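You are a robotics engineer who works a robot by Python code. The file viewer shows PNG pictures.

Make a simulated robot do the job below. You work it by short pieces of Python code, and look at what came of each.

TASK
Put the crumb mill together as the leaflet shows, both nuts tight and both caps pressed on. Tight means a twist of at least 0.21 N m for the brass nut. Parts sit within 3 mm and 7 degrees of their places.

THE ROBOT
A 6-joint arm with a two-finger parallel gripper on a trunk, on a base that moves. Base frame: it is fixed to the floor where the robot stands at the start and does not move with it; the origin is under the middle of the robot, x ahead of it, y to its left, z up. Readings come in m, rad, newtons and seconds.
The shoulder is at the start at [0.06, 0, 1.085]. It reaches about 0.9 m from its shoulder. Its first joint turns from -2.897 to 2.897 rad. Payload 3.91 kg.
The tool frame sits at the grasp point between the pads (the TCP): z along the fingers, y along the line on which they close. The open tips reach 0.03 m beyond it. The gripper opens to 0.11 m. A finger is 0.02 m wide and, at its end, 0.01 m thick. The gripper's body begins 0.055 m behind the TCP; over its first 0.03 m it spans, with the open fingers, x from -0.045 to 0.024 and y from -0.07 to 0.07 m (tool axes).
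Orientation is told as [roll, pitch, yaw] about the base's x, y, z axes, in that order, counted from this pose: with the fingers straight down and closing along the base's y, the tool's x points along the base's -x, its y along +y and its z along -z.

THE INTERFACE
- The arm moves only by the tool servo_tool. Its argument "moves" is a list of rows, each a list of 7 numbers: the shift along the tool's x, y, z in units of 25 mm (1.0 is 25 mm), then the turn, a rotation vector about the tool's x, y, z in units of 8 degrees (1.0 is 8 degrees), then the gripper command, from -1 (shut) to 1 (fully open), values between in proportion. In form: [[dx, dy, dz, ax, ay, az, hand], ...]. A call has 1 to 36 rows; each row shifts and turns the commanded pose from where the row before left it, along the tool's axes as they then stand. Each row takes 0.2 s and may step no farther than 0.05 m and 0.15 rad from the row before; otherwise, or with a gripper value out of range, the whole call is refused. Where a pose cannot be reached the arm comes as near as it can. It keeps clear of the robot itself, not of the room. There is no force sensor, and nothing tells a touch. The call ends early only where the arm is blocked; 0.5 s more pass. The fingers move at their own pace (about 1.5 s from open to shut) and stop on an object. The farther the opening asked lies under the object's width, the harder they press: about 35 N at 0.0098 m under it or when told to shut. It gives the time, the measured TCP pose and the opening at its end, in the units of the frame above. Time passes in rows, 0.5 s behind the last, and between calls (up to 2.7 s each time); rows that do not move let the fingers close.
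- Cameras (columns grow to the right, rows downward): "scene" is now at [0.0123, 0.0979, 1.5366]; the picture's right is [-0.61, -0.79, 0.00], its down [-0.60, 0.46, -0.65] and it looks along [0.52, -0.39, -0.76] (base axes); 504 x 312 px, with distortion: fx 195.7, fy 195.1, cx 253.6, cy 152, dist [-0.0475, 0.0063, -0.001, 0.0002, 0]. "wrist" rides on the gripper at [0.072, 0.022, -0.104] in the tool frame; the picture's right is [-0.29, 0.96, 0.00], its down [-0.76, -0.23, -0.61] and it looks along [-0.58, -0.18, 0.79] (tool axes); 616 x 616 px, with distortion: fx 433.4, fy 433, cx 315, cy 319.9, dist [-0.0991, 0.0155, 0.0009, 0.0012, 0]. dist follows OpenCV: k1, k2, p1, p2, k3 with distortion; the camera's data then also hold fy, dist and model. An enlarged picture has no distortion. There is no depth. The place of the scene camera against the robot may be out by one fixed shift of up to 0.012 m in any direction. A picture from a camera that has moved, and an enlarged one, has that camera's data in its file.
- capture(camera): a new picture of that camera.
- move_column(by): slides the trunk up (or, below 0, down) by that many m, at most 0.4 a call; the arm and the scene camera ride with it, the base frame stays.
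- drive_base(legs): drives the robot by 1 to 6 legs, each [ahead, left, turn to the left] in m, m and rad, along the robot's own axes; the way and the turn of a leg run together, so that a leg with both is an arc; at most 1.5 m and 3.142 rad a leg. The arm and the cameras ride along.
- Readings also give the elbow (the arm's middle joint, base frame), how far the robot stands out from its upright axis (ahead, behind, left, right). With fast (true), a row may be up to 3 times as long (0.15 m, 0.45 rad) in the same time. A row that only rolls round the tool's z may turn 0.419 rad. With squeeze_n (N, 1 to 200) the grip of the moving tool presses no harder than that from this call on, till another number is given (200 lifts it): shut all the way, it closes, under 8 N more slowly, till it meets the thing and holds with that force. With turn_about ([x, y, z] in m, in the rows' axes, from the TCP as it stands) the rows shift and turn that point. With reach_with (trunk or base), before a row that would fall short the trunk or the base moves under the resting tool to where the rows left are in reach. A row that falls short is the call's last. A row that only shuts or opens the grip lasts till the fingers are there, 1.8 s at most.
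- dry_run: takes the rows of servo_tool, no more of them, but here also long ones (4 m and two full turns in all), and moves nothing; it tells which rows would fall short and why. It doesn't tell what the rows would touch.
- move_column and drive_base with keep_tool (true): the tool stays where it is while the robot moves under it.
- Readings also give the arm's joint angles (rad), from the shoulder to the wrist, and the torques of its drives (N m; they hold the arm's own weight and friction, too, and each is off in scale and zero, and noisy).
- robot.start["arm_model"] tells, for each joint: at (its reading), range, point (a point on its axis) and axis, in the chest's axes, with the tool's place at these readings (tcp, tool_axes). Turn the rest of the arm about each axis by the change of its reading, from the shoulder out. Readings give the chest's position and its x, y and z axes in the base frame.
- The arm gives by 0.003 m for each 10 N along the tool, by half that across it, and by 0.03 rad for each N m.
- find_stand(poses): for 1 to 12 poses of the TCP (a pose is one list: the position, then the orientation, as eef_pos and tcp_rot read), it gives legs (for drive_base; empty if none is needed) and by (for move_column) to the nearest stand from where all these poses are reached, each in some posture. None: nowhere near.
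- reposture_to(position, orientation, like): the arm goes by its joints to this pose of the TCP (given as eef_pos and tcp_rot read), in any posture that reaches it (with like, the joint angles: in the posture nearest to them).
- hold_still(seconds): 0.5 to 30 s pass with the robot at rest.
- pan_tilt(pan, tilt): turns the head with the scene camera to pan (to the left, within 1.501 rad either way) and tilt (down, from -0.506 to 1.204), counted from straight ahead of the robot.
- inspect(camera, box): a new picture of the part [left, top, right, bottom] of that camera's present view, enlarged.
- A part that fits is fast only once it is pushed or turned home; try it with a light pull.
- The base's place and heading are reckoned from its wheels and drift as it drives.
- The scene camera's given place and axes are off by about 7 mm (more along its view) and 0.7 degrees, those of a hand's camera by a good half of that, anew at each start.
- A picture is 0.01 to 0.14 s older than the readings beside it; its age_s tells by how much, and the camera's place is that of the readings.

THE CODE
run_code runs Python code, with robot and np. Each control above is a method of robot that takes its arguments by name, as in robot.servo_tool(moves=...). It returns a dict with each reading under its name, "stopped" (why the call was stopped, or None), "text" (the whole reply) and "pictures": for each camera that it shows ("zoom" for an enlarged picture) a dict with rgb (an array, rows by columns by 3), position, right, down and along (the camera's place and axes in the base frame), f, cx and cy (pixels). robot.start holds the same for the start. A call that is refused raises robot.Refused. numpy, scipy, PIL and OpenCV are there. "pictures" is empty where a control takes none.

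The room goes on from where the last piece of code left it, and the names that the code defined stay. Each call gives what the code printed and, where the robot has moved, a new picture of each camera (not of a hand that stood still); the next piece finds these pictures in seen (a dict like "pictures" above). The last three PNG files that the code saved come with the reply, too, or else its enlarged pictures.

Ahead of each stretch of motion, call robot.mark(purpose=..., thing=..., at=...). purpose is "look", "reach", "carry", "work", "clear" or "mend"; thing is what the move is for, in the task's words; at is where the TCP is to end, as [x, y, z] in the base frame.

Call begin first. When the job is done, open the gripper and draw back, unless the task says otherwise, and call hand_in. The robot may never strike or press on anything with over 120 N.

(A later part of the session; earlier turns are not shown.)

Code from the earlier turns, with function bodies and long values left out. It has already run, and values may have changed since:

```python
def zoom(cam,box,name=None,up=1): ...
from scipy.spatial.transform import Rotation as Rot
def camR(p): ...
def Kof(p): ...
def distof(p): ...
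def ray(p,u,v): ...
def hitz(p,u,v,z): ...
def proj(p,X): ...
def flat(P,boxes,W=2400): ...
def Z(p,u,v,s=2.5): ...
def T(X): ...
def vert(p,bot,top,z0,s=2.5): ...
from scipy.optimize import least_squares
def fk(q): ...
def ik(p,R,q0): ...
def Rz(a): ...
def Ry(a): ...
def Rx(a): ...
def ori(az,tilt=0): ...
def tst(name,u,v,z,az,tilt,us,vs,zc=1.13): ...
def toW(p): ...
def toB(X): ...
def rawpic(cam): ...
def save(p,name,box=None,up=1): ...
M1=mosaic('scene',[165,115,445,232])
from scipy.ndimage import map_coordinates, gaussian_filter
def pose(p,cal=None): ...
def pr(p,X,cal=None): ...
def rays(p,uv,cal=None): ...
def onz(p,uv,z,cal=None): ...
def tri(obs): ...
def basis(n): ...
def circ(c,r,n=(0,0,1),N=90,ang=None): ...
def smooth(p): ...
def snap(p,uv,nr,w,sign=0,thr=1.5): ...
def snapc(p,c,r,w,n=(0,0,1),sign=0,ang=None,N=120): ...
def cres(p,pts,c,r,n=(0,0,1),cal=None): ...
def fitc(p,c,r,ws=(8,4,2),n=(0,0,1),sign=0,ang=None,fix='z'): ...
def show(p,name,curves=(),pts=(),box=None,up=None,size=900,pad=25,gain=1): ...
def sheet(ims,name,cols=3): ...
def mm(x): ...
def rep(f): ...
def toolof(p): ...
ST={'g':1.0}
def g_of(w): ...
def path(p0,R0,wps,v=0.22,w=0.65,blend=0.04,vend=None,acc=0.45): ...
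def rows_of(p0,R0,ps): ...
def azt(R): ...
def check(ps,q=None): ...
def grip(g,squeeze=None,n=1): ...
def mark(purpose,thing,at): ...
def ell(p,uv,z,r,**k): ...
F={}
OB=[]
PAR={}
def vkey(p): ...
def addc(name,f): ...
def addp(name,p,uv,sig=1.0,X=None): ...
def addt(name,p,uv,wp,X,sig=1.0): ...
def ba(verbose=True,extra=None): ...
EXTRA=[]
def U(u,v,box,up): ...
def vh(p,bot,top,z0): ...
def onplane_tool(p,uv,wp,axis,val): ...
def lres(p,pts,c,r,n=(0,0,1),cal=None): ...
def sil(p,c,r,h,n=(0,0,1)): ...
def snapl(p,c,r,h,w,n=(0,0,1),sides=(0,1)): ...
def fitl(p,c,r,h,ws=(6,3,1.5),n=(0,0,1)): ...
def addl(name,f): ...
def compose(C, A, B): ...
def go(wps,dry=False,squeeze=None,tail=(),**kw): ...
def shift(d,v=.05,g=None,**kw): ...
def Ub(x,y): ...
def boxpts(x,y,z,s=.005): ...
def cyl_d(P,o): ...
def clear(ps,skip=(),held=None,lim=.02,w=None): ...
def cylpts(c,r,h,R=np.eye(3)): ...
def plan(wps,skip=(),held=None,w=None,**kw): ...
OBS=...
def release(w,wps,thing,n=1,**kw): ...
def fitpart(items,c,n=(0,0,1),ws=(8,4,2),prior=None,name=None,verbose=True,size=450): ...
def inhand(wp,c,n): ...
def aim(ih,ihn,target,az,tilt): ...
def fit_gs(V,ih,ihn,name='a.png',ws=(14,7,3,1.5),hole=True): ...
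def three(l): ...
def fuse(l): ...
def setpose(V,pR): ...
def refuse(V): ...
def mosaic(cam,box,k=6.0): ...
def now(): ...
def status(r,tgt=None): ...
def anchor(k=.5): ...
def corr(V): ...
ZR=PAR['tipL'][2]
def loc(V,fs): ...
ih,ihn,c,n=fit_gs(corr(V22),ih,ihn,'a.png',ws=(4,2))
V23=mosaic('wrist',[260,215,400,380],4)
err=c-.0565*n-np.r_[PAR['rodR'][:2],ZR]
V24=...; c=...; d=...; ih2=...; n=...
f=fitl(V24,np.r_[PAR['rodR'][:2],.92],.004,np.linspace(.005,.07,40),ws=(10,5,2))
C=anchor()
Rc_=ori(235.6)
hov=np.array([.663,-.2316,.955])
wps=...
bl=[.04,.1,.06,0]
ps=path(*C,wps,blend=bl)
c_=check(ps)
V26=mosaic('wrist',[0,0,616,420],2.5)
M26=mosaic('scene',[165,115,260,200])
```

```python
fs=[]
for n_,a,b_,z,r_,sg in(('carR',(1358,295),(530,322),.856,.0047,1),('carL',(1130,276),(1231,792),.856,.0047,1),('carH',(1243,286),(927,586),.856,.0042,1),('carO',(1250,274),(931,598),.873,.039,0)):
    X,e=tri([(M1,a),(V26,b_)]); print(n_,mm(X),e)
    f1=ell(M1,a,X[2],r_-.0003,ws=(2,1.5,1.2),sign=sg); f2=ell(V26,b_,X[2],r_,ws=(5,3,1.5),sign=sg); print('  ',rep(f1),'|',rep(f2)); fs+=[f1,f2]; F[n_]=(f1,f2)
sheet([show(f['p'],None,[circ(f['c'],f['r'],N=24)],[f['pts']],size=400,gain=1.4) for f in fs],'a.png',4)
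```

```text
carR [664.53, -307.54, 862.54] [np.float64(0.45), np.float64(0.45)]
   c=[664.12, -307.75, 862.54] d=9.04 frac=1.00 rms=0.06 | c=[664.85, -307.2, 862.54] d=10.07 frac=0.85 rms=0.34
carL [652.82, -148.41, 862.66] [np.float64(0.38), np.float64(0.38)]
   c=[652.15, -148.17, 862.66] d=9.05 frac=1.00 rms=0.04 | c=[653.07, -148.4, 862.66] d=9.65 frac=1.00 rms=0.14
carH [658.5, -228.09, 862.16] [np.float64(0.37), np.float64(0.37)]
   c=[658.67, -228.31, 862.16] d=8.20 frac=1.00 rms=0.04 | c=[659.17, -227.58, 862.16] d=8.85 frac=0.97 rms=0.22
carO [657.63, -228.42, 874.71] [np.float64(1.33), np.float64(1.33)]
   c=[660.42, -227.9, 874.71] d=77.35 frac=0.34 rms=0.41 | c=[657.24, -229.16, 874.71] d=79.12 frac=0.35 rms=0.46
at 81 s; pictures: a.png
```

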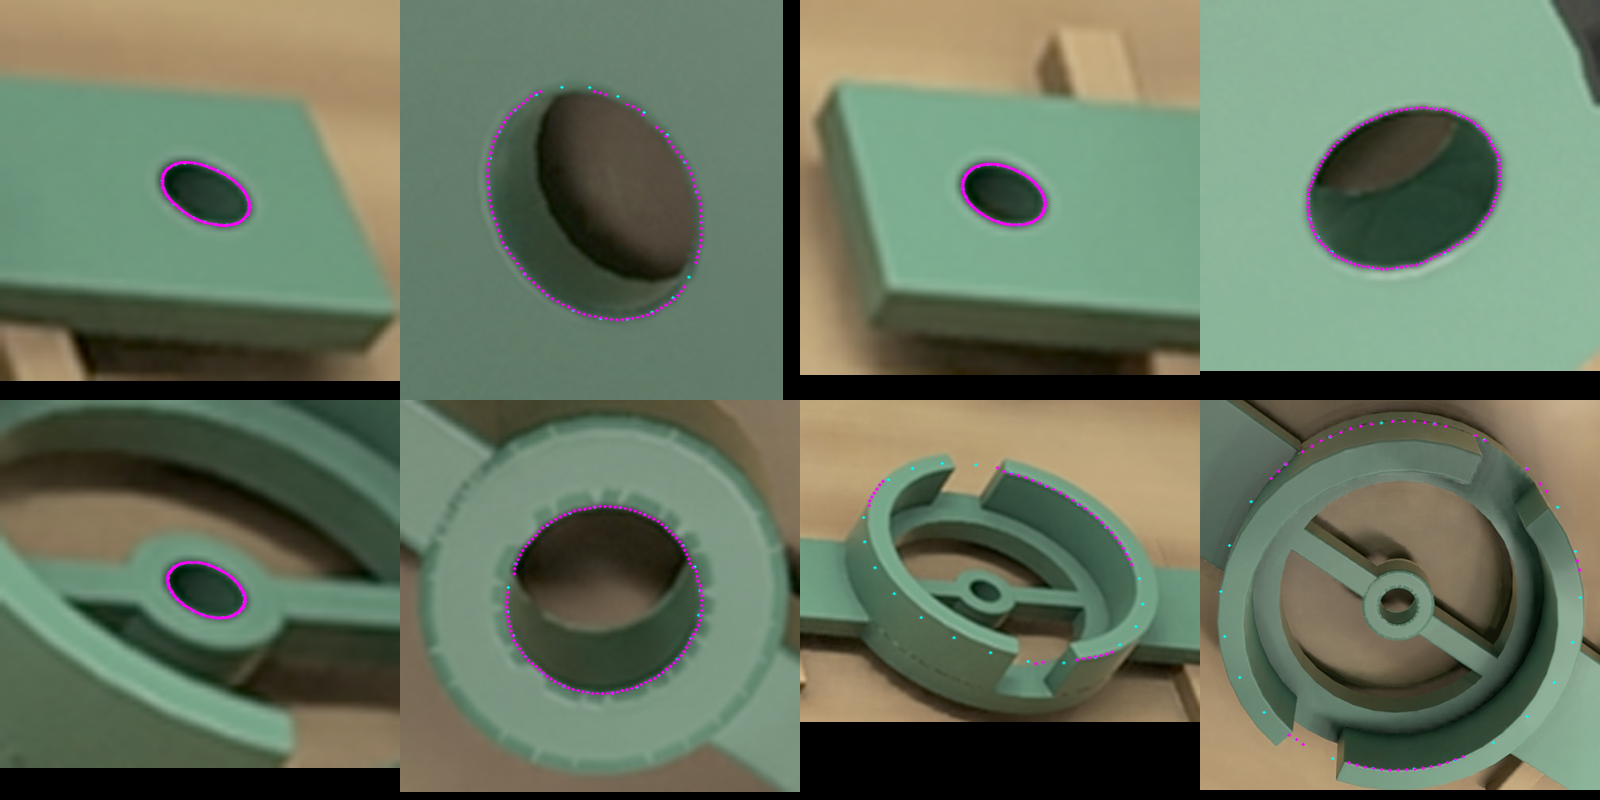

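```python
for n_ in('carR','carL','carH'):
    for f in F[n_]: addc(n_,f)
EXTRA.append((lambda a,b:np.r_[(a[2]-b[2])/.0001,(np.linalg.norm(a[:2]-b[:2])-.16)/.0002],['carR','carL']))
EXTRA.append((lambda a,b,c:((a[:2]+b[:2])/2-c[:2])/.0001,['carR','carL','carH']))
ba(['carR','carL','carH','rodL','rodR','tipL'])
cH=PAR['carH'][:3].copy(); Vc=corr(V26)
def zscan(p,c,r,zs,ang=None,w=0.0):
    "edge strength of a circle at each height"
    im=smooth(p); out=[]
    for z in zs:
        a=np.linspace(0,360,120) if ang is None else ang
        u1=pr(p,circ([c[0],c[1],z],r,ang=a)); t=pr(p,circ([c[0],c[1],z],r,ang=a+.1))-u1; nr=np.c_[t[:,1],-t[:,0]]; nr/=np.linalg.norm(nr,axis=1)[:,None]
        g=lambda P:np.stack([map_coordinates(im[...,k],[P[:,1],P[:,0]],order=1,mode='nearest') for k in range(3)],-1)
        out.append(np.minimum(np.linalg.norm(g(u1+nr)-g(u1-nr),axis=1),15).mean())
    return np.array(out)
def rz(p,c,rs,zs,ang=None,k=4):
    S=np.array([zscan(p,c,r,zs,ang) for r in rs]); out=[]
    from scipy.ndimage import maximum_filter
    pk=np.argwhere(S==maximum_filter(S,7)); pk=sorted(pk,key=lambda i:-S[i[0],i[1]])[:k]
    return [(round(rs[i]*2000,2),round(zs[j]*1000,2),round(float(S[i,j]),1)) for i,j in pk]
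print(rz(Vc,cH,np.arange(.026,.043,.0002),np.arange(.85,.886,.0004),k=7))
print('hole bottom',rz(Vc,PAR['carR'],np.arange(.0045,.0052,.0001),np.arange(.85,.866,.0002),k=3),rz(Vc,PAR['carL'],np.arange(.0045,.0052,.0001),np.arange(.85,.866,.0002),k=3))
print('hub',rz(Vc,cH,np.arange(.004,.0095,.0001),np.arange(.842,.866,.0003),k=5))
```

```text
scene [3.72, 1.75, 2.84, 3.97, -1.34, 10.28] +- [0.68, 0.82, 0.51, 1.03, 0.76, 0.56]
wrist [-1.34, -2.09, -6.01, -0.66, -6.97, 1.39] +- [0.18, 0.19, 0.52, 0.63, 0.72, 0.78]
rodR [475.51, 374.81, 3.94] +- [0.28, 0.19, 0.02] [0.3, 0.1, 0.1, 0.1, 0.1, 0.1]
rodL [473.93, 534.96, 3.94] +- [0.3, 0.24, 0.02] [0.2, 0.3, 0.3, 0.2, 0.3]
tipL [473.95, 534.94, 1043.2, 2.9] +- [0.3, 0.24, 0.6, 0.12] [0.3, 0.3]
carR [664.57, -308.05, 862.2, 5.03] +- [0.4, 0.29, 0.55, 0.11] [0.4, 0.4]
carL [652.75, -148.52, 862.18, 4.83] +- [0.37, 0.23, 0.55, 0.14] [0.2, 0.2]
carH [658.67, -228.27, 862.4, 4.37] +- [0.38, 0.25, 0.55, 0.14] [0.2, 0.3]
view shifts (sigma): [0.3, 0.5, 1.0, 1.4, 0.1, 0.6, 0.4, 1.0, 0.3, 1.0, 0.3, 0.2, 1.2, 1.2, 1.1, 0.6, 1.1] bad: []
[(np.float64(55.6), np.float64(862.0), 14.2), (np.float64(68.4), np.float64(879.6), 12.7), (np.float64(79.2), np.float64(880.0), 12.6), (np.float64(59.2), np.float64(869.6), 10.3), (np.float64(78.4), np.float64(850.0), 10.2), (np.float64(60.0), np.float64(871.2), 10.1), (np.float64(71.2), np.float64(858.8), 9.9)]
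hole bottom [(np.float64(10.0), np.float64(861.6), 15.0), (np.float64(10.0), np.float64(861.8), 15.0), (np.float64(10.0), np.float64(862.0), 15.0)] [(np.float64(9.0), np.float64(862.0), 15.0), (np.float64(9.0), np.float64(862.2), 15.0), (np.float64(9.2), np.float64(861.8), 15.0)]
hub [(np.float64(8.4), np.float64(862.4), 15.0), (np.float64(8.4), np.float64(862.7), 15.0), (np.float64(8.6), np.float64(862.1), 15.0), (np.float64(8.6), np.float64(862.4), 15.0), (np.float64(8.6), np.float64(862.7), 15.0)]
at 81 s; pictures: none, as the robot has not moved
```

```python
C=anchor(); ST['C']=(toolof(corr(V26))[0],C[1])
tg=np.r_[cH[:2],.8865]
go([(tg+[0,0,.035],Rc_,None,.1),(tg,Rc_,None,.08)],blend=.01)
V27=mosaic('wrist',[60,60,560,420],2.5)
f=fitc(V27,cH,.0044,ws=(8,4,2),sign=1); print(rep(f))
p,R=now()
if f['frac']>.7 and np.linalg.norm((f['c']-p)[:2])<.004:
    grip(g_of(.0745),squeeze=18)
V28=mosaic('wrist',[0,0,616,420],2.5); save(V28,'a.png',up=.8)
```

```text
t=82.4 stop=None tcp=[659.53, -229.4, 885.03] az/tilt/roll=[235.63, -0.11, 0.05] open=100.0 meas-cmd=[0.86, -1.14, -1.47] [0.12, -0.02, 0.03]
   q [0.367, 1.237, 0.677, 0.003, 1.227, -1.339] tau [0.84, -24.04, -8.53, -0.02, 0.0, 0.01] chest z 1.0847
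c=[658.62, -228.29, 862.4] d=8.86 frac=0.97 rms=0.20
t=84.1 stop=None tcp=[659.03, -229.35, 884.85] az/tilt/roll=[235.67, -0.18, 0.2] open=79.7 meas-cmd=[0.37, -1.09, -1.65] [0.27, 0.07, 0.07]
   q [0.367, 1.237, 0.677, 0.005, 1.229, -1.34] tau [0.8, -24.82, -9.05, -0.05, -0.11, 0.07] chest z 1.0847
at 84 s; pictures: scene, wrist, a.png
```

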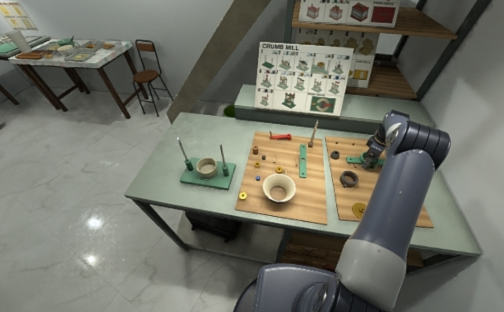

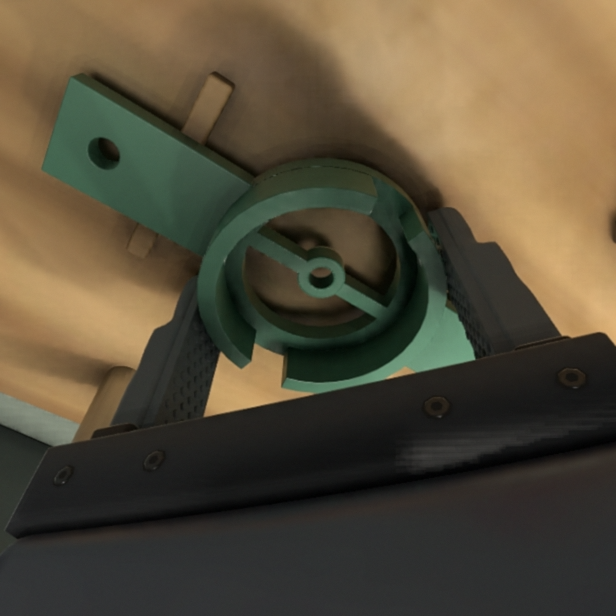

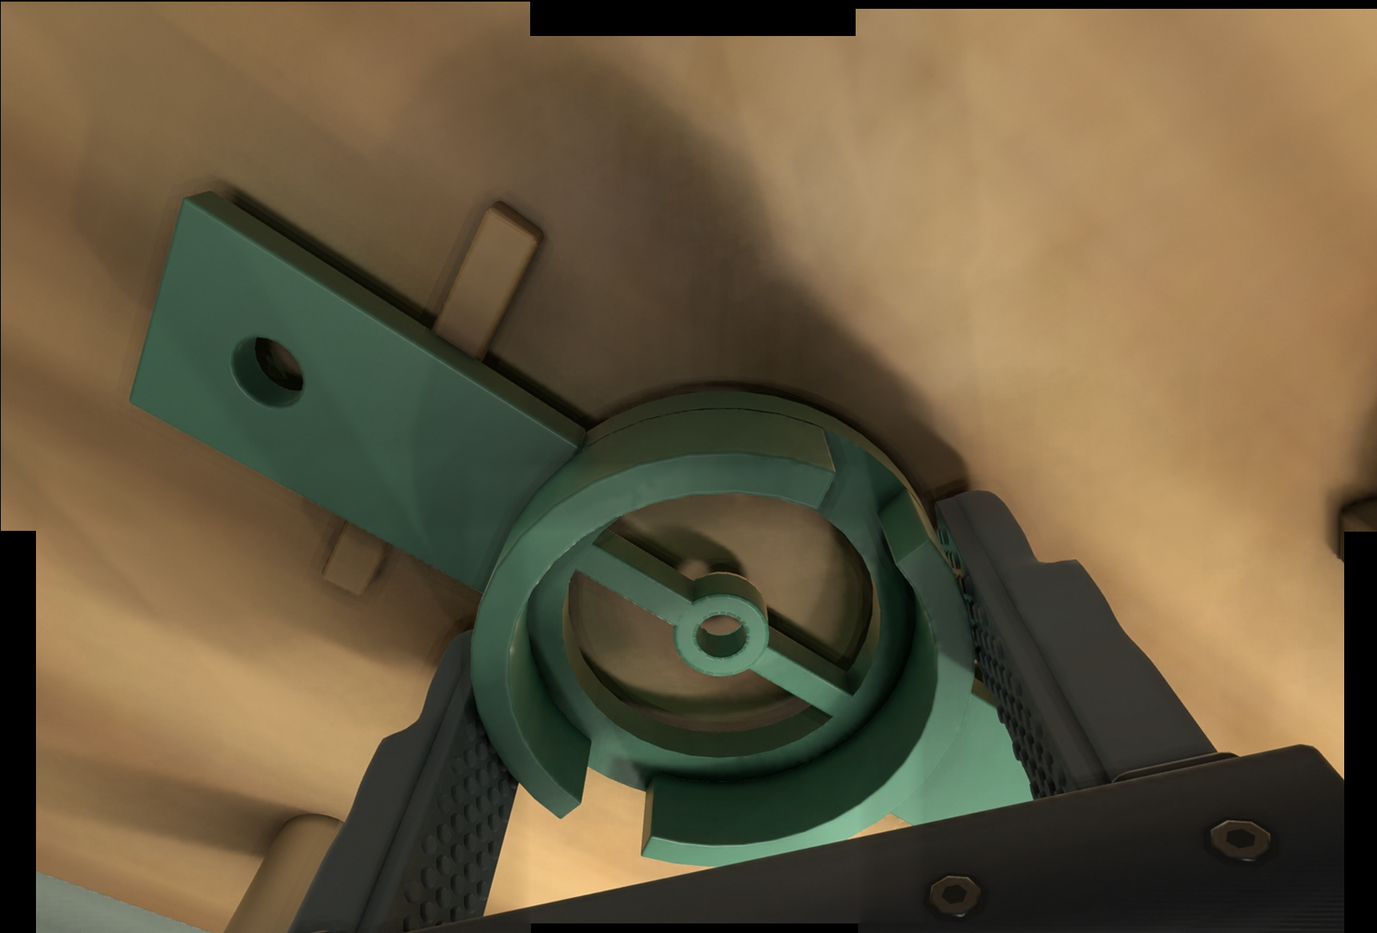

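```python
lib8=r'''
def eres(p,pts,A,B):
    a,b=pr(p,np.array([A,B])); t=(b-a)/np.linalg.norm(b-a); return (pts-a)@np.array([t[1],-t[0]])
def snape(p,A,B,w,sign=0,N=30):
    uv=pr(p,np.linspace(A,B,N)); t=(uv[-1]-uv[0]); t/=np.linalg.norm(t); return snap(p,uv,np.tile([t[1],-t[0]],(N,1)),w,sign,thr=1.0)
def fitrig(V,items,p,R,ws=(8,4,2),prior=None,name=None,size=800,gain=1.3,verbose=True):
    """items in body axes: ('c',centre,r,sign,ang[,free radius]) | ('e',A,B,sign) | ('l',centre,r,hs,sides). prior: sigmas of the 6 changes"""
    p0=np.array(p,float); R0=R; x=np.zeros(6); T=lambda x:(p0+x[:3],Rot.from_rotvec(x[3:]).as_matrix()@R0)
    sg=np.array(prior if prior is not None else [.01]*3+[.2]*3)
    def one(it,pts,x):
        p,R=T(x)
        if it[0]=='c':
            e=cres(V,pts,p+R@it[1],it[2],R[:,2]); return e-.85*np.median(e) if len(it)>5 else e
        if it[0]=='l': return lres(V,pts,p+R@it[1],it[2],R[:,2])
        return eres(V,pts,p+R@it[1],p+R@it[2])
    for w in ws:
        p,R=T(x); P=[]; yaw=np.degrees(np.arctan2(R[1,0],R[0,0]))
        for it in items:
            if it[0]=='c': P.append(snapc(V,p+R@it[1],it[2],w,R[:,2],it[3],None if it[4] is None else np.array(it[4])+yaw,N=72))
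            elif it[0]=='l': P.append(snapl(V,p+R@it[1],it[2],it[3],w,R[:,2],it[4]))
            else: P.append(snape(V,p+R@it[1],p+R@it[2],w,it[3]))
        fsc=max(.5,w/6)
        def res(x):
            e=np.concatenate([one(it,q,x) for it,q in zip(items,P) if len(q)>2]); e=np.sign(e)*fsc*np.sqrt(np.log1p((e/fsc)**2)); return np.r_[e,x/sg]
        x=least_squares(res,x,x_scale=[1e-3]*3+[1e-2]*3).x
    p,R=T(x)
    if verbose: print('rig',mm(p),'yaw %.2f'%np.degrees(np.arctan2(R[1,0],R[0,0])),'lean',np.degrees(R[:2,2]).round(2),[(len(q),round(float((abs(one(it,q,x))<1).mean()),2),round(float(np.median(one(it,q,x))),1)) for it,q in zip(items,P) if len(q)>2])
    if name:
        cv=[circ(p+R@it[1],it[2],R[:,2],N=36) if it[0]=='c' else (np.vstack(sil(V,p+R@it[1],it[2],it[3][::4],R[:,2])) if it[0]=='l' else np.linspace(p+R@it[1],p+R@it[2],8)) for it in items]
        show(V,name,cv,[q for q in P if len(q)],size=size,gain=gain)
    return p,R
def rel(V,p,R): tp,tR=toolof(V); return tR.T@(p-tp),tR.T@R
def wld(V,h): tp,tR=toolof(V); return tp+tR@h[0],tR@h[1]
def tool_for(h,p,R): Rt=R@h[1].T; return np.array(p)-Rt@h[0],Rt
A_=np.array
'''
exec(lib8)
CAR=[('c',A_([0,0,0.]),.0044,1,None,1),('c',A_([0,-.08,0]),.005,1,None,1),('c',A_([0,0,0.]),.0278,0,np.r_[np.linspace(-70,70,50),np.linspace(170,230,15)]),
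     ('c',A_([0,0,.0176]),.0342,0,np.r_[np.linspace(20,130,40),np.linspace(200,255,20)]),('c',A_([0,0,.0176]),.0397,0,np.r_[np.linspace(-80,-20,25),np.linspace(15,50,12),np.linspace(200,255,20)])]
Rcar=Rz(4.24)
pc_,Rc2=fitrig(corr(V26),CAR,cH,Rcar,ws=(4,2))
pc_,Rc2=fitrig(V27,CAR,cH,Rcar,ws=(6,3,2))
pc_,Rc2=fitrig(V28,CAR,pc_,Rcar,ws=(12,6,3,2),name='a.png')
H=rel(V28,pc_,Rc2); print(mm(H[0]))
```

```text
rig [658.71, -228.29, 862.37] yaw 4.23 lean [ 0.08 -0.13] [(70, 0.99, 0.0), (69, 0.94, 0.0), (65, 0.91, 0.2), (60, 0.95, -0.1), (57, 0.79, 0.2)]
rig [658.93, -228.1, 861.98] yaw 4.11 lean [0.04 0.17] [(72, 0.94, 0.0), (69, 0.87, -0.1), (56, 0.86, 0.2), (60, 0.88, -0.1), (47, 0.81, 0.5)]
rig [659.77, -228.73, 861.83] yaw 4.15 lean [-0.04  0.2 ] [(72, 0.97, 0.0), (68, 0.78, -0.1), (55, 0.84, 0.2), (60, 0.88, -0.1), (47, 0.66, 0.6)]
[-0.85, -0.34, 23.03]
at 84 s; pictures: a.png
```

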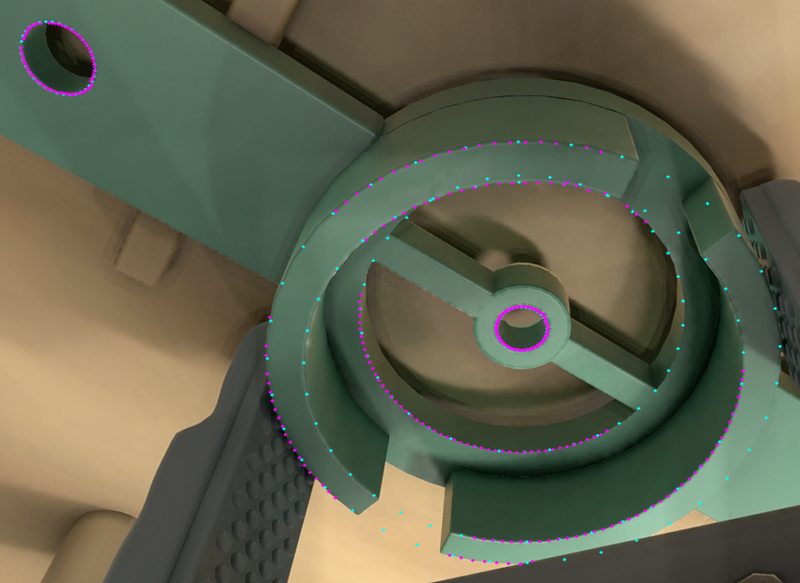

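```python
ZR=PAR['tipL'][2]
def mill():
    a,b=PAR['rodR'][:2],PAR['rodL'][:2]; return (a+b)/2,np.degrees(np.arctan2(*(b-a)[::-1]))-90
MC,MY=mill(); print(MC,MY)
del OBS['carrier']; C=anchor()
held=H[0]+np.vstack([boxpts((-.016,.016),(-.097,.097),(-.009,0)),cylpts([0,0,-.012],.04,.03)])@H[1].T
ph,Rh=tool_for(H,[*MC,ZR+.018],Rz(MY)); pd,_=tool_for(H,[*MC,.923],Rz(MY)); print(mm(ph),azt(Rh))
wps=[(C[0]+[0,0,.015],C[1],None,.08),(C[0]+[-.005,0,.06],C[1],None),([.53,-.03,1.075],ori(234),None),([.475,.25,1.11],Rh,None),(ph+[0,-.012,.02],Rh,None),(ph,Rh,None,.08)]
bl=[.002,.03,.1,.08,.015,0]
ps=path(*C,wps,blend=bl); clear(ps,held=held); c_=check(ps); print(c_[-1].round(2),c_[:,6:].max(0).round(2),c_[:,4].max())
```

```text
[0.47471768 0.45488323] 0.5635678707529905
[473.96, 454.23, 1084.23] (np.float64(232.09), np.float64(-0.33), np.float64(0.35))
clearance mm: {'rodR/held': (7.2, 0.98), 'rodL/held': (7.2, 0.98), 'table/held': (15.5, 0.0)}
[-0.83  0.94  0.64  0.01  1.55 -0.08  0.    0.02] [0.   0.15] 1.5716870814450485
at 84 s; pictures: none, as the robot has not moved
```

```python
mark('carry','green carrier',pd)
go(wps,blend=bl)
V29=mosaic('wrist',[0,40,520,420],3); save(V29,'b.png',up=.8)
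M29=mosaic('scene',[150,95,260,200]); save(M29,'c.png',up=1.5)
pc_,Rc2=fitrig(V29,CAR,*wld(V29,H),ws=(10,5,3,2),name='a.png'); H=rel(V29,pc_,Rc2); print(mm(H[0]))
```

```text
t=89.8 stop=None tcp=[474.28, 454.92, 1084.82] az/tilt/roll=[232.39, -0.13, 0.25] open=79.7 meas-cmd=[0.32, 0.69, 0.6] [-0.22, 0.04, 0.3]
   q [-0.831, 0.941, 0.639, 0.005, 1.559, -0.084] tau [1.07, -23.72, -10.7, 0.01, -0.08, 0.0] chest z 1.0842
rig [475.12, 455.62, 1061.82] yaw 0.88 lean [0.2  0.01] [(48, 0.75, -0.1), (58, 0.78, 0.3), (53, 0.77, -0.1), (59, 0.97, -0.0), (49, 0.67, 0.7)]
[-1.01, -0.34, 23.0]
at 90 s; pictures: scene, wrist, b.png, c.png, a.png
```

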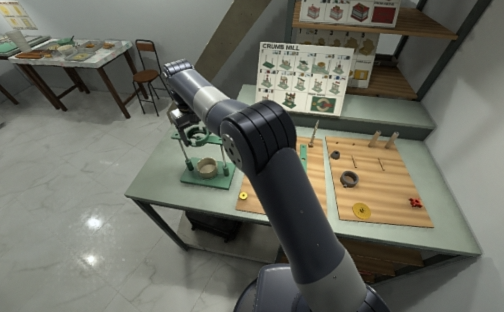

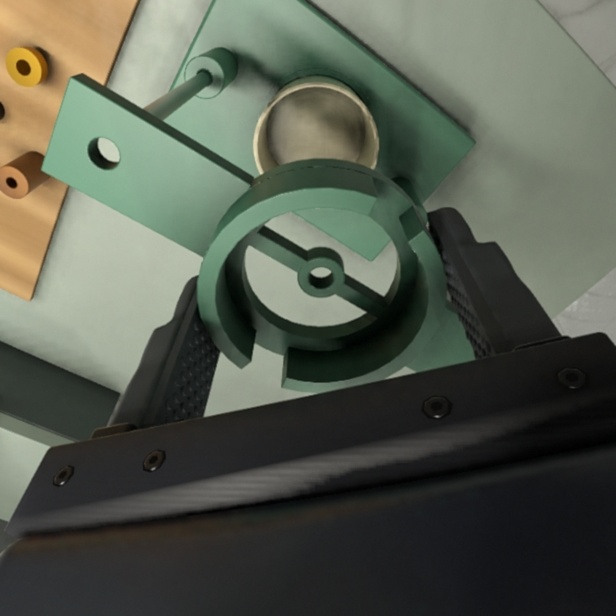

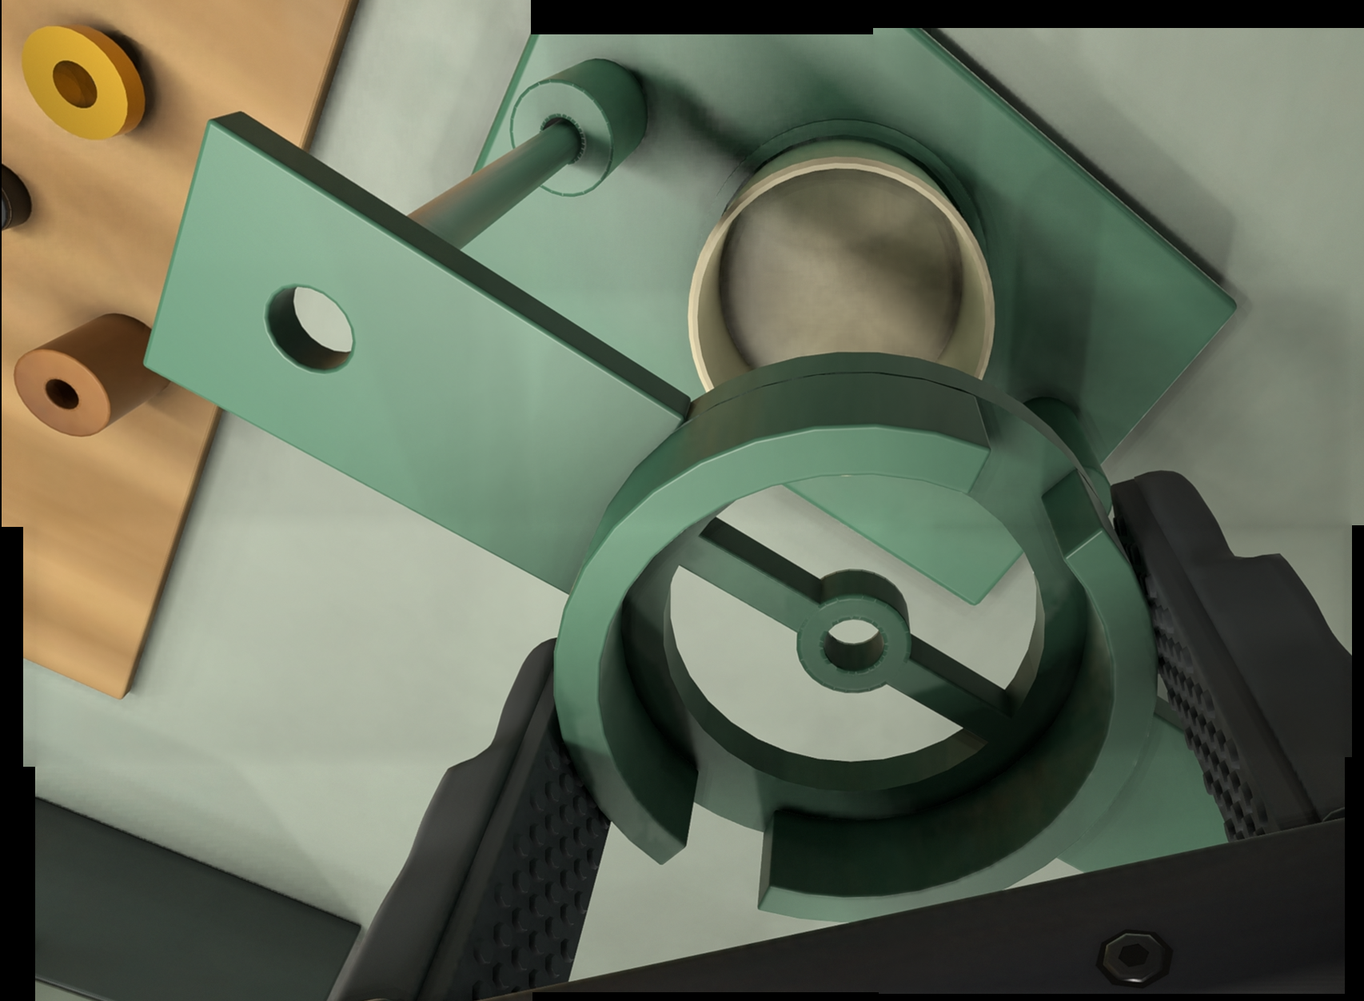

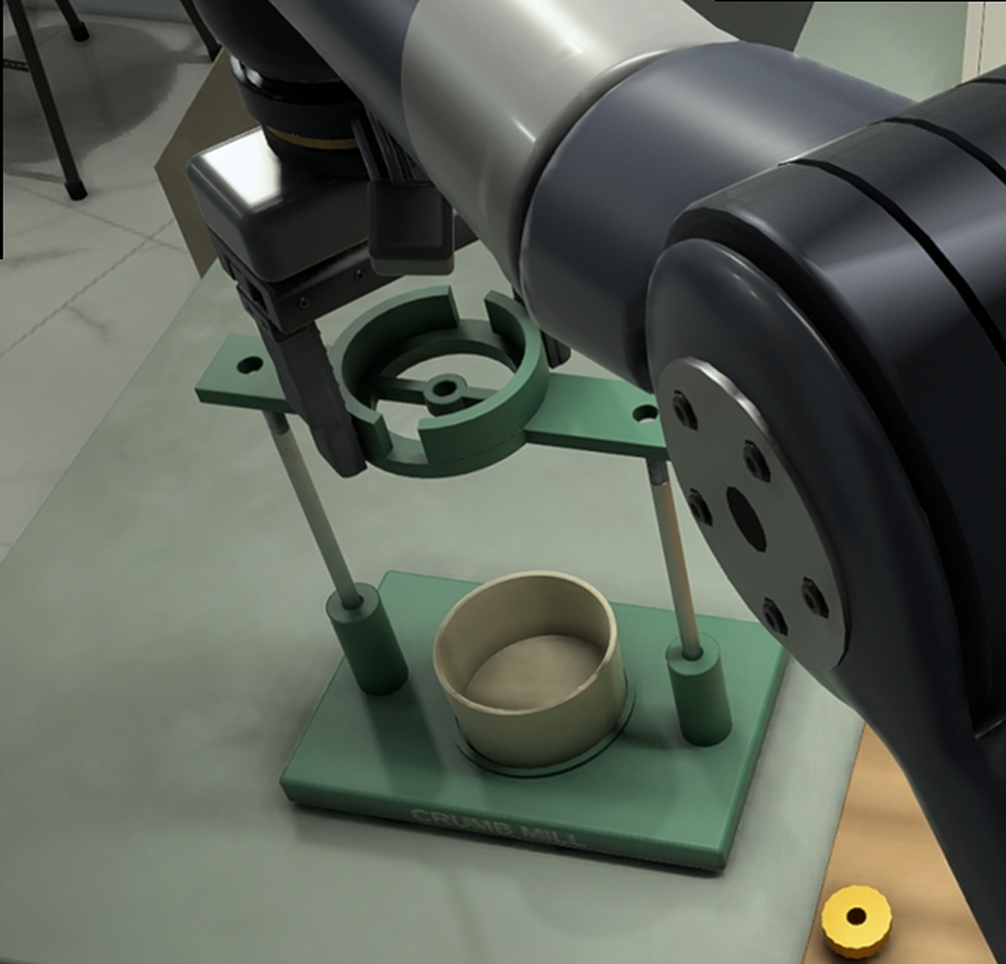

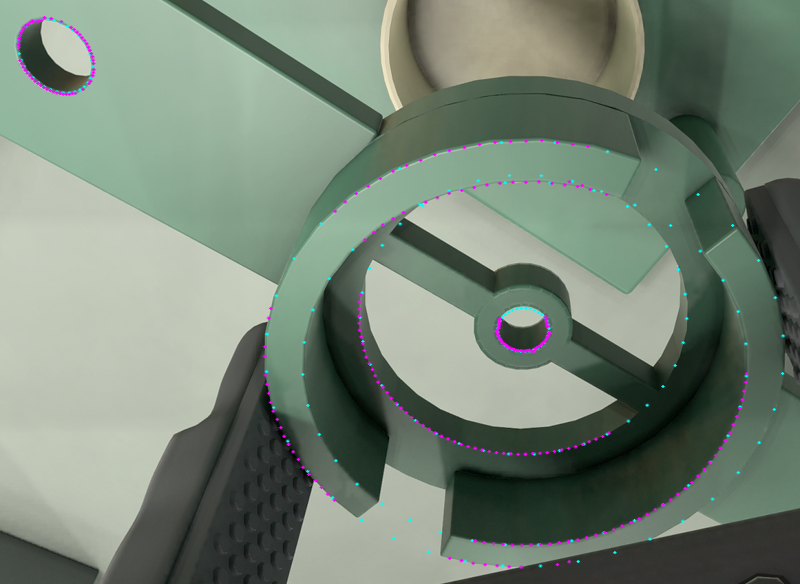

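```python
f1=fitl(V29,np.r_[PAR['rodR'][:2],.92],.004,np.linspace(.003,.05,40),ws=(6,3,1.5)); f2=fitc(V29,PAR['cupM'][:3],.03845,ws=(6,3,1.5),sign=1,ang=np.linspace(100,310,80)); f3=fitc(V29,PAR['woodh'][:3],.0044,ws=(6,3,1.5),sign=1)
for n_,f in(('rodR',f1),('cupM',f2),('woodh',f3)): print(n_,rep(f)); (addl if n_=='rodR' else addc)(n_,f)
for n_ in('rodL','rodR'):
    f=fitl(M29,np.r_[PAR[n_][:2],.92],.004,np.linspace(.015,.095,40),ws=(2,1.5)); addl(n_,f); OB[-1]['dr']=f['r']-.00394
ba(['rodL','rodR','tipL','cupM']); MC,MY=mill(); ZR=PAR['tipL'][2]
Vc=corr(V29); pc_,Rc2=fitrig(Vc,CAR,*wld(Vc,H),ws=(3,2)); H=rel(Vc,pc_,Rc2)
for n_,y in(('rodR',-.08),('rodL',.08)):
    h=pc_+Rc2@[0,y,0]; f=fitc(corr(M29),h,.0046,ws=(2,1.5,1.2),sign=1); print(n_,'wrist',mm(h[:2]-PAR[n_][:2]),'scene',mm(f['c'][:2]-PAR[n_][:2]),f['frac'])
print('plate bottom',rz(Vc,pc_,np.arange(.039,.0405,.0002),pc_[2]+np.arange(-.016,.003,.0003),ang=np.linspace(190,250,40),k=4),pc_[2])
```

```text
rodR c=[475.61, 375.02, 920.0] d=7.81 frac=0.96 rms=0.13
cupM c=[475.44, 454.02, 904.32] d=76.55 frac=0.94 rms=0.15
woodh c=[628.28, 278.94, 883.84] d=8.83 frac=1.00 rms=0.20
scene [3.54, 1.57, 2.94, 3.7, -1.04, 10.38] +- [0.65, 0.76, 0.49, 0.95, 0.73, 0.53]
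wrist [-1.34, -2.13, -6.04, -0.7, -6.86, 1.51] +- [0.17, 0.19, 0.52, 0.59, 0.65, 0.67]
rodR [475.55, 374.83, 3.94] +- [0.28, 0.18, 0.01] [0.3, 0.1, 0.1, 0.1, 0.1, 0.1, 0.2, 0.1]
rodL [474.01, 534.91, 3.94] +- [0.29, 0.24, 0.02] [0.2, 0.3, 0.3, 0.2, 0.3, 0.1]
cupM [474.94, 454.27, 904.17, 38.45] +- [0.27, 0.2, 0.6, 0.06] [0.2, 0.3, 0.3, 0.3, 0.2, 0.3]
tipL [474.03, 534.9, 1043.25, 2.9] +- [0.29, 0.24, 0.58, 0.12] [0.3, 0.3]
view shifts (sigma): [0.2, 0.5, 1.0, 1.6, 0.1, 0.6, 0.4, 1.2, 0.3, 1.1, 0.3, 0.1, 1.2, 1.2, 1.0, 0.6, 1.1, 1.6, 0.1] bad: []
rig [474.48, 455.65, 1062.3] yaw 0.86 lean [ 0.22 -0.02] [(48, 0.73, -0.1), (60, 0.78, 0.3), (53, 0.77, -0.1), (59, 0.95, -0.0), (49, 0.63, 0.7)]
rodR wrist [0.13, 0.83] scene [0.38, 0.95] 0.8166666666666667
rodL wrist [-0.72, 0.73] scene [-0.93, 0.76] 1.0
plate bottom [(np.float64(78.8), np.float64(1051.4), 14.1), (np.float64(80.4), np.float64(1062.5), 13.6), (np.float64(79.6), np.float64(1061.0), 13.3), (np.float64(78.4), np.float64(1059.2), 12.2)] 1.0622990297894246
at 90 s; pictures: none, as the robot has not moved
```

```python
def correct(pcur,Rcur,ptgt,Rtgt):
    "command that moves a held body from its measured pose to a target pose"
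    C=ST['C']; D=Rtgt@Rcur.T; return np.array(ptgt)+D@(C[0]-pcur),D@C[1]
a,Ra_=correct(pc_,Rc2,[*MC,ZR+.0125],Rz(MY)); b_,_=correct(pc_,Rc2,[*MC,ZR-.004],Rz(MY))
go([(a,Ra_,None,.025),(b_,Ra_,None,.02)],blend=.002)
V30=mosaic('wrist',[40,60,480,420],3); save(V30,'b.png',up=.7)
pc_,Rc2=fitrig(V30,CAR[:1]+CAR[2:]+[('c',A_([0,-.08,0]),.005,0,np.linspace(120,300,40),1)],*wld(V30,H),ws=(6,3,2)); H2=rel(V30,pc_,Rc2); print(mm(H2[0]-H[0]),np.degrees(Rot.from_matrix(H2[1]@H[1].T).as_rotvec()).round(2))
M30=mosaic('scene',[160,110,250,190]); save(M30,'c.png',up=1.8)
```

```text
t=91.3 stop=None tcp=[473.74, 454.93, 1061.85] az/tilt/roll=[231.87, -0.41, -0.05] open=79.7 meas-cmd=[-0.42, 1.47, 0.67] [-0.16, -0.15, 0.09]
   q [-0.833, 0.946, 0.696, 0.0, 1.491, -0.073] tau [1.45, -23.12, -10.46, 0.07, -0.11, -0.03] chest z 1.0842
rig [474.6, 455.51, 1039.03] yaw 0.55 lean [-0.07 -0.08] [(48, 0.81, -0.1), (52, 0.88, 0.1), (56, 0.86, 0.0), (53, 0.68, 0.4), (36, 0.83, 0.1)]
[0.15, -0.0, -0.18] [-0.13  0.05 -0.2 ]
at 91 s; pictures: scene, wrist, b.png, c.png
```

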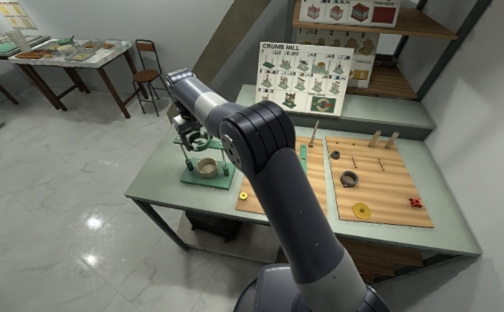

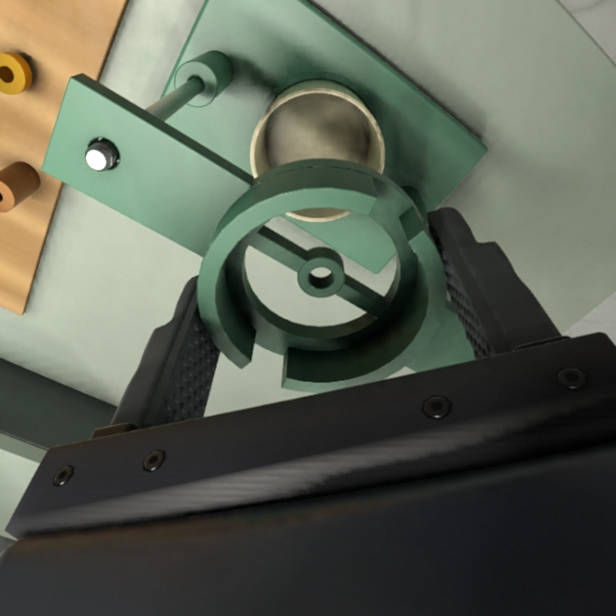

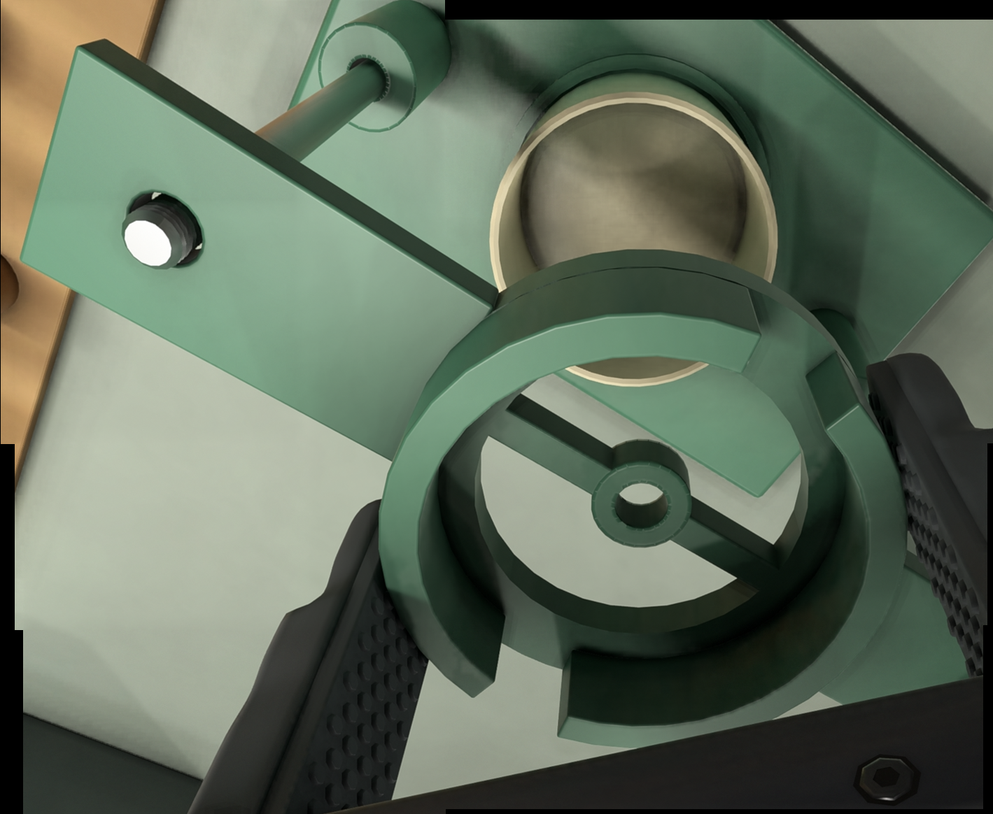

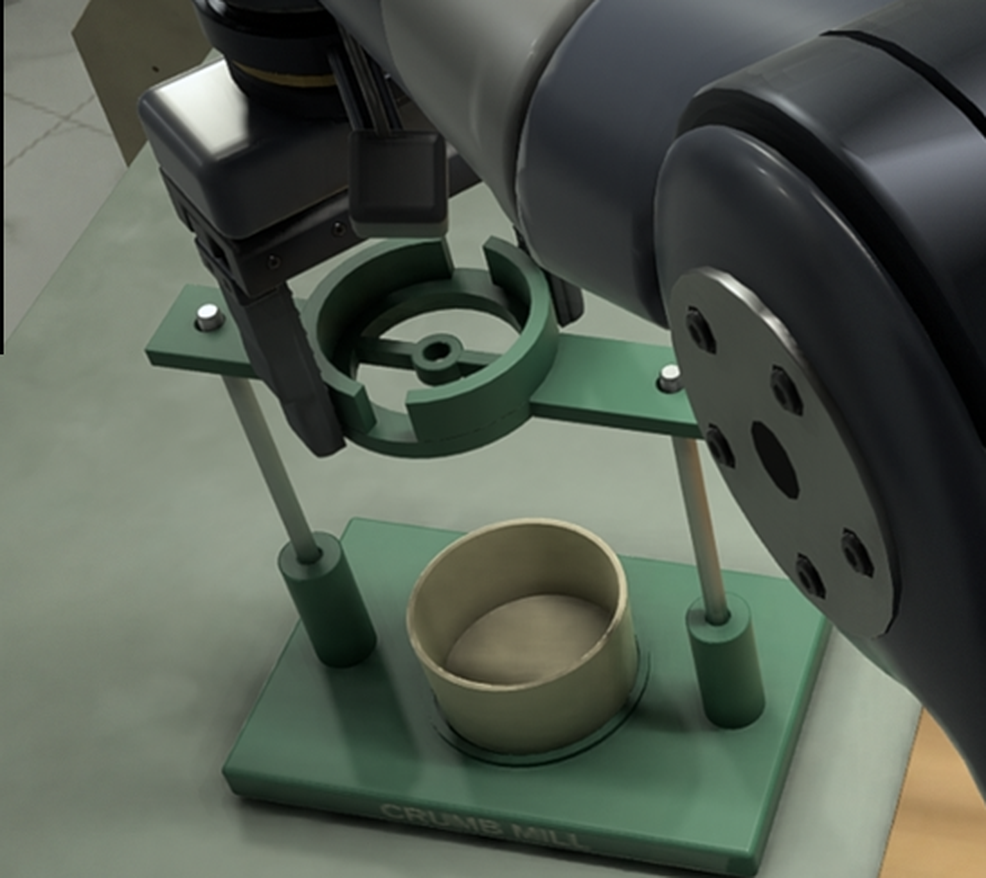

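```python
f=fitc(V30,np.r_[PAR['rodR'][:2],ZR],.0029,ws=(6,3,1.5),sign=-1); print(rep(f)); addc('tipR',f)
a,Ra_=correct(pc_,Rc2,[MC[0],MC[1]+.0003,.94],Rc2); b_=a+[0,0,.9228-.94]
wps=[(a,Ra_,None,.08),(b_,Ra_,None,.025)]
clear(path(*ST['C'],wps),w=.096)
go(wps,blend=.005)
V31=mosaic('wrist',[0,40,480,420],3)
pc_,Rc2=fitrig(V31,CAR[:1]+CAR[2:]+[('c',A_([0,-.08,0]),.005,0,np.linspace(120,300,40),1)],*wld(V31,H),ws=(6,3,2)); H2=rel(V31,pc_,Rc2); print(mm(H2[0]-H[0]),np.degrees(Rot.from_matrix(H2[1]@H[1].T).as_rotvec()).round(2))
M31=mosaic('scene',[165,130,250,195]); save(M31,'c.png',up=2)
```

```text
c=[476.02, 375.26, 1043.25] d=5.97 frac=1.00 rms=0.15
clearance mm: {'cup/finger': (13.6, 0.91)}
t=93.9 stop=None tcp=[474.41, 454.78, 944.87] az/tilt/roll=[231.87, -0.37, -0.08] open=79.7 meas-cmd=[0.06, 1.67, -0.08] [-0.21, -0.15, 0.08]
   q [-0.833, 1.061, 0.84, 0.0, 1.232, -0.073] tau [1.32, -24.11, -9.49, 0.04, -0.12, -0.02] chest z 1.0842
rig [475.13, 455.26, 922.21] yaw 0.41 lean [0.01 0.1 ] [(72, 1.0, 0.0), (54, 0.91, 0.2), (58, 0.91, -0.0), (51, 0.69, 0.1), (30, 0.67, 0.0)]
[0.3, 0.05, -0.34] [-0.11  0.2  -0.06]
at 94 s; pictures: scene, wrist, c.png
```

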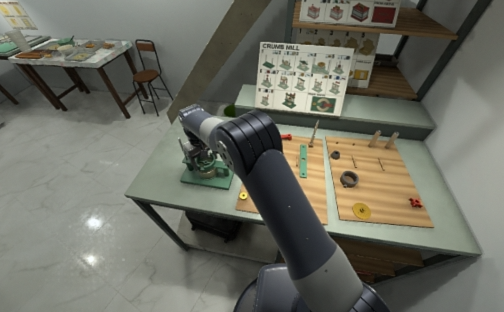

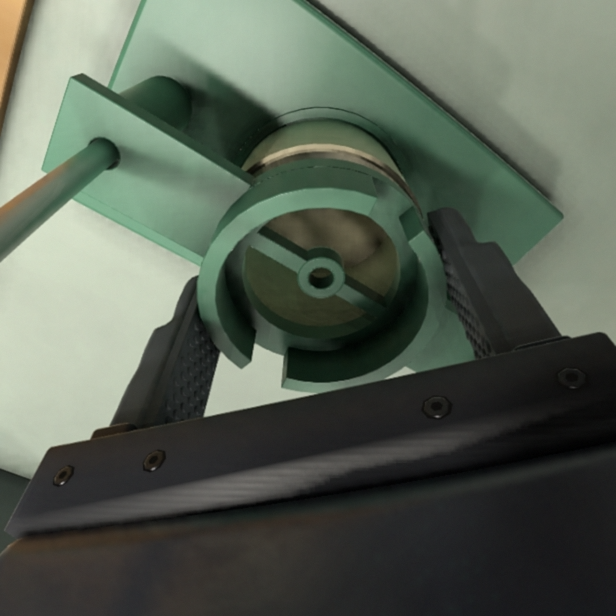

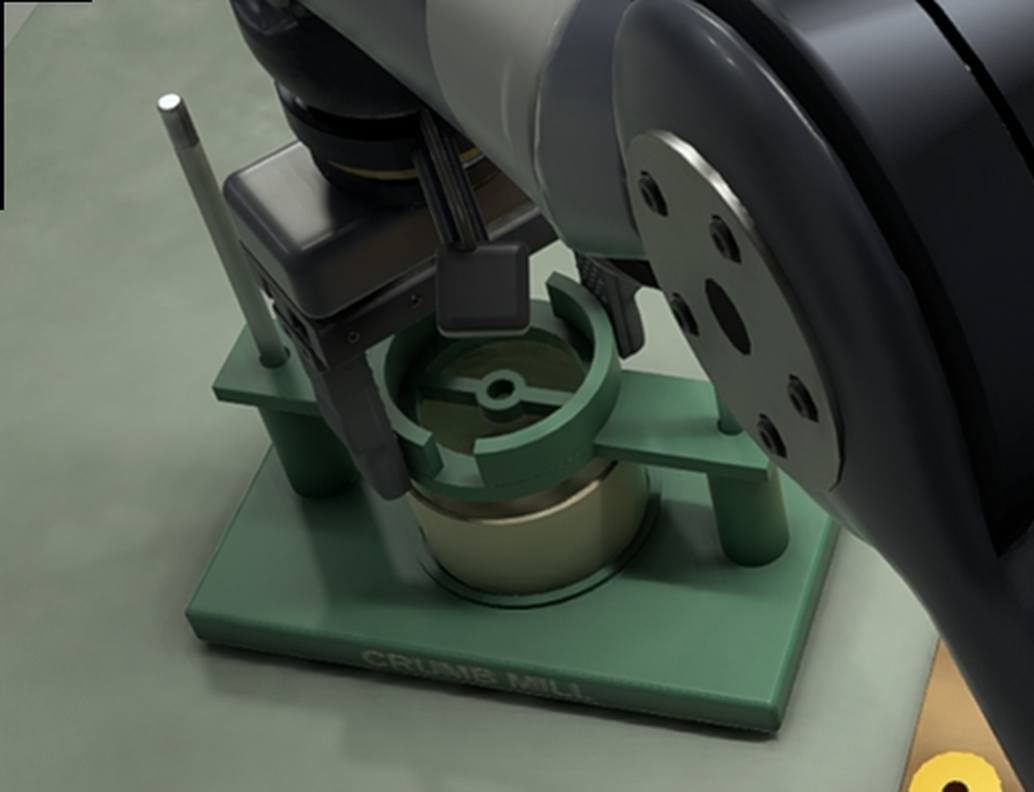

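```python
C=ST['C']
release(.096,[(C[0]+[0,0,.045],C[1],None,.15)],'green carrier',n=2)
V32=mosaic('wrist',[0,0,520,400],3)
f1=fitl(V32,np.r_[PAR['rodR'][:2],.925],.004,np.linspace(.003,.06,40),ws=(6,3,1.5)); loc(V32,[('rodR',f1)]); Vc=corr(V32)
CARm=CAR[:1]+CAR[2:]+[('c',A_([0,-.08,0]),.005,0,np.linspace(120,300,40),1)]
pcar,Rcar=fitrig(Vc,CARm,pc_,Rc2,ws=(8,4,2),prior=[.01]*3+[.001,.001,.1])
OBS['carM']=(.4748,.455,.04,0,.940)
C=anchor(); sv=PAR['sieve'][:3]; Rs=ori(195); hov=np.r_[sv[:2],.925]
wps=[([.375,.46,1.0],ori(232),None),([.35,.28,1.0],ori(225),g_of(.06)),([.39,-.10,.98],ori(199),g_of(.036)),(hov,Rs,None,.15)]
bl=[.04,.08,.05,0]; ps=path(*C,wps,blend=bl); clear(ps); c_=check(ps); print(c_[-1].round(2),c_[:,6:].max(0).round(2))
mark('reach','brass sieve',np.r_[sv[:2],.878])
go(wps,blend=bl)
V33=mosaic('wrist',[150,60,500,400],3.5); save(V33,'a.png',up=.8)
M33=mosaic('scene',[165,115,260,200]); save(M33,'b.png',up=1.8)
```

```text
t=95.8 stop=None tcp=[472.28, 453.73, 991.05] az/tilt/roll=[231.87, -0.33, -0.05] open=96.0 meas-cmd=[-2.07, 0.61, 1.11] [-0.23, -0.1, 0.08]
   q [-0.833, 1.002, 0.81, 0.0, 1.323, -0.073] tau [1.42, -21.84, -9.91, -0.05, 0.09, -0.04] chest z 1.0842
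view shift [-0.17, -0.41, -0.02] rms 0.06
rig [474.83, 454.98, 921.86] yaw 0.31 lean [0.04 0.1 ] [(72, 1.0, 0.0), (61, 0.93, 0.2), (58, 0.97, -0.1), (57, 0.68, 0.3), (34, 0.76, -0.0)]
clearance mm: {'rodR/body': (11.9, 0.04)}
[ 0.44  0.62  1.79  0.    0.74 -0.7   0.    0.03] [0.   0.16]
t=100.9 stop=None tcp=[417.98, -163.77, 924.0] az/tilt/roll=[195.15, -0.15, 0.2] open=36.5 meas-cmd=[3.16, 0.04, -1.0] [0.23, -0.09, 0.15]
   q [0.431, 0.625, 1.778, 0.007, 0.738, -0.7] tau [0.9, -14.65, -5.46, -0.02, -0.05, 0.01] chest z 1.0846
at 101 s; pictures: scene, wrist, a.png, b.png
```

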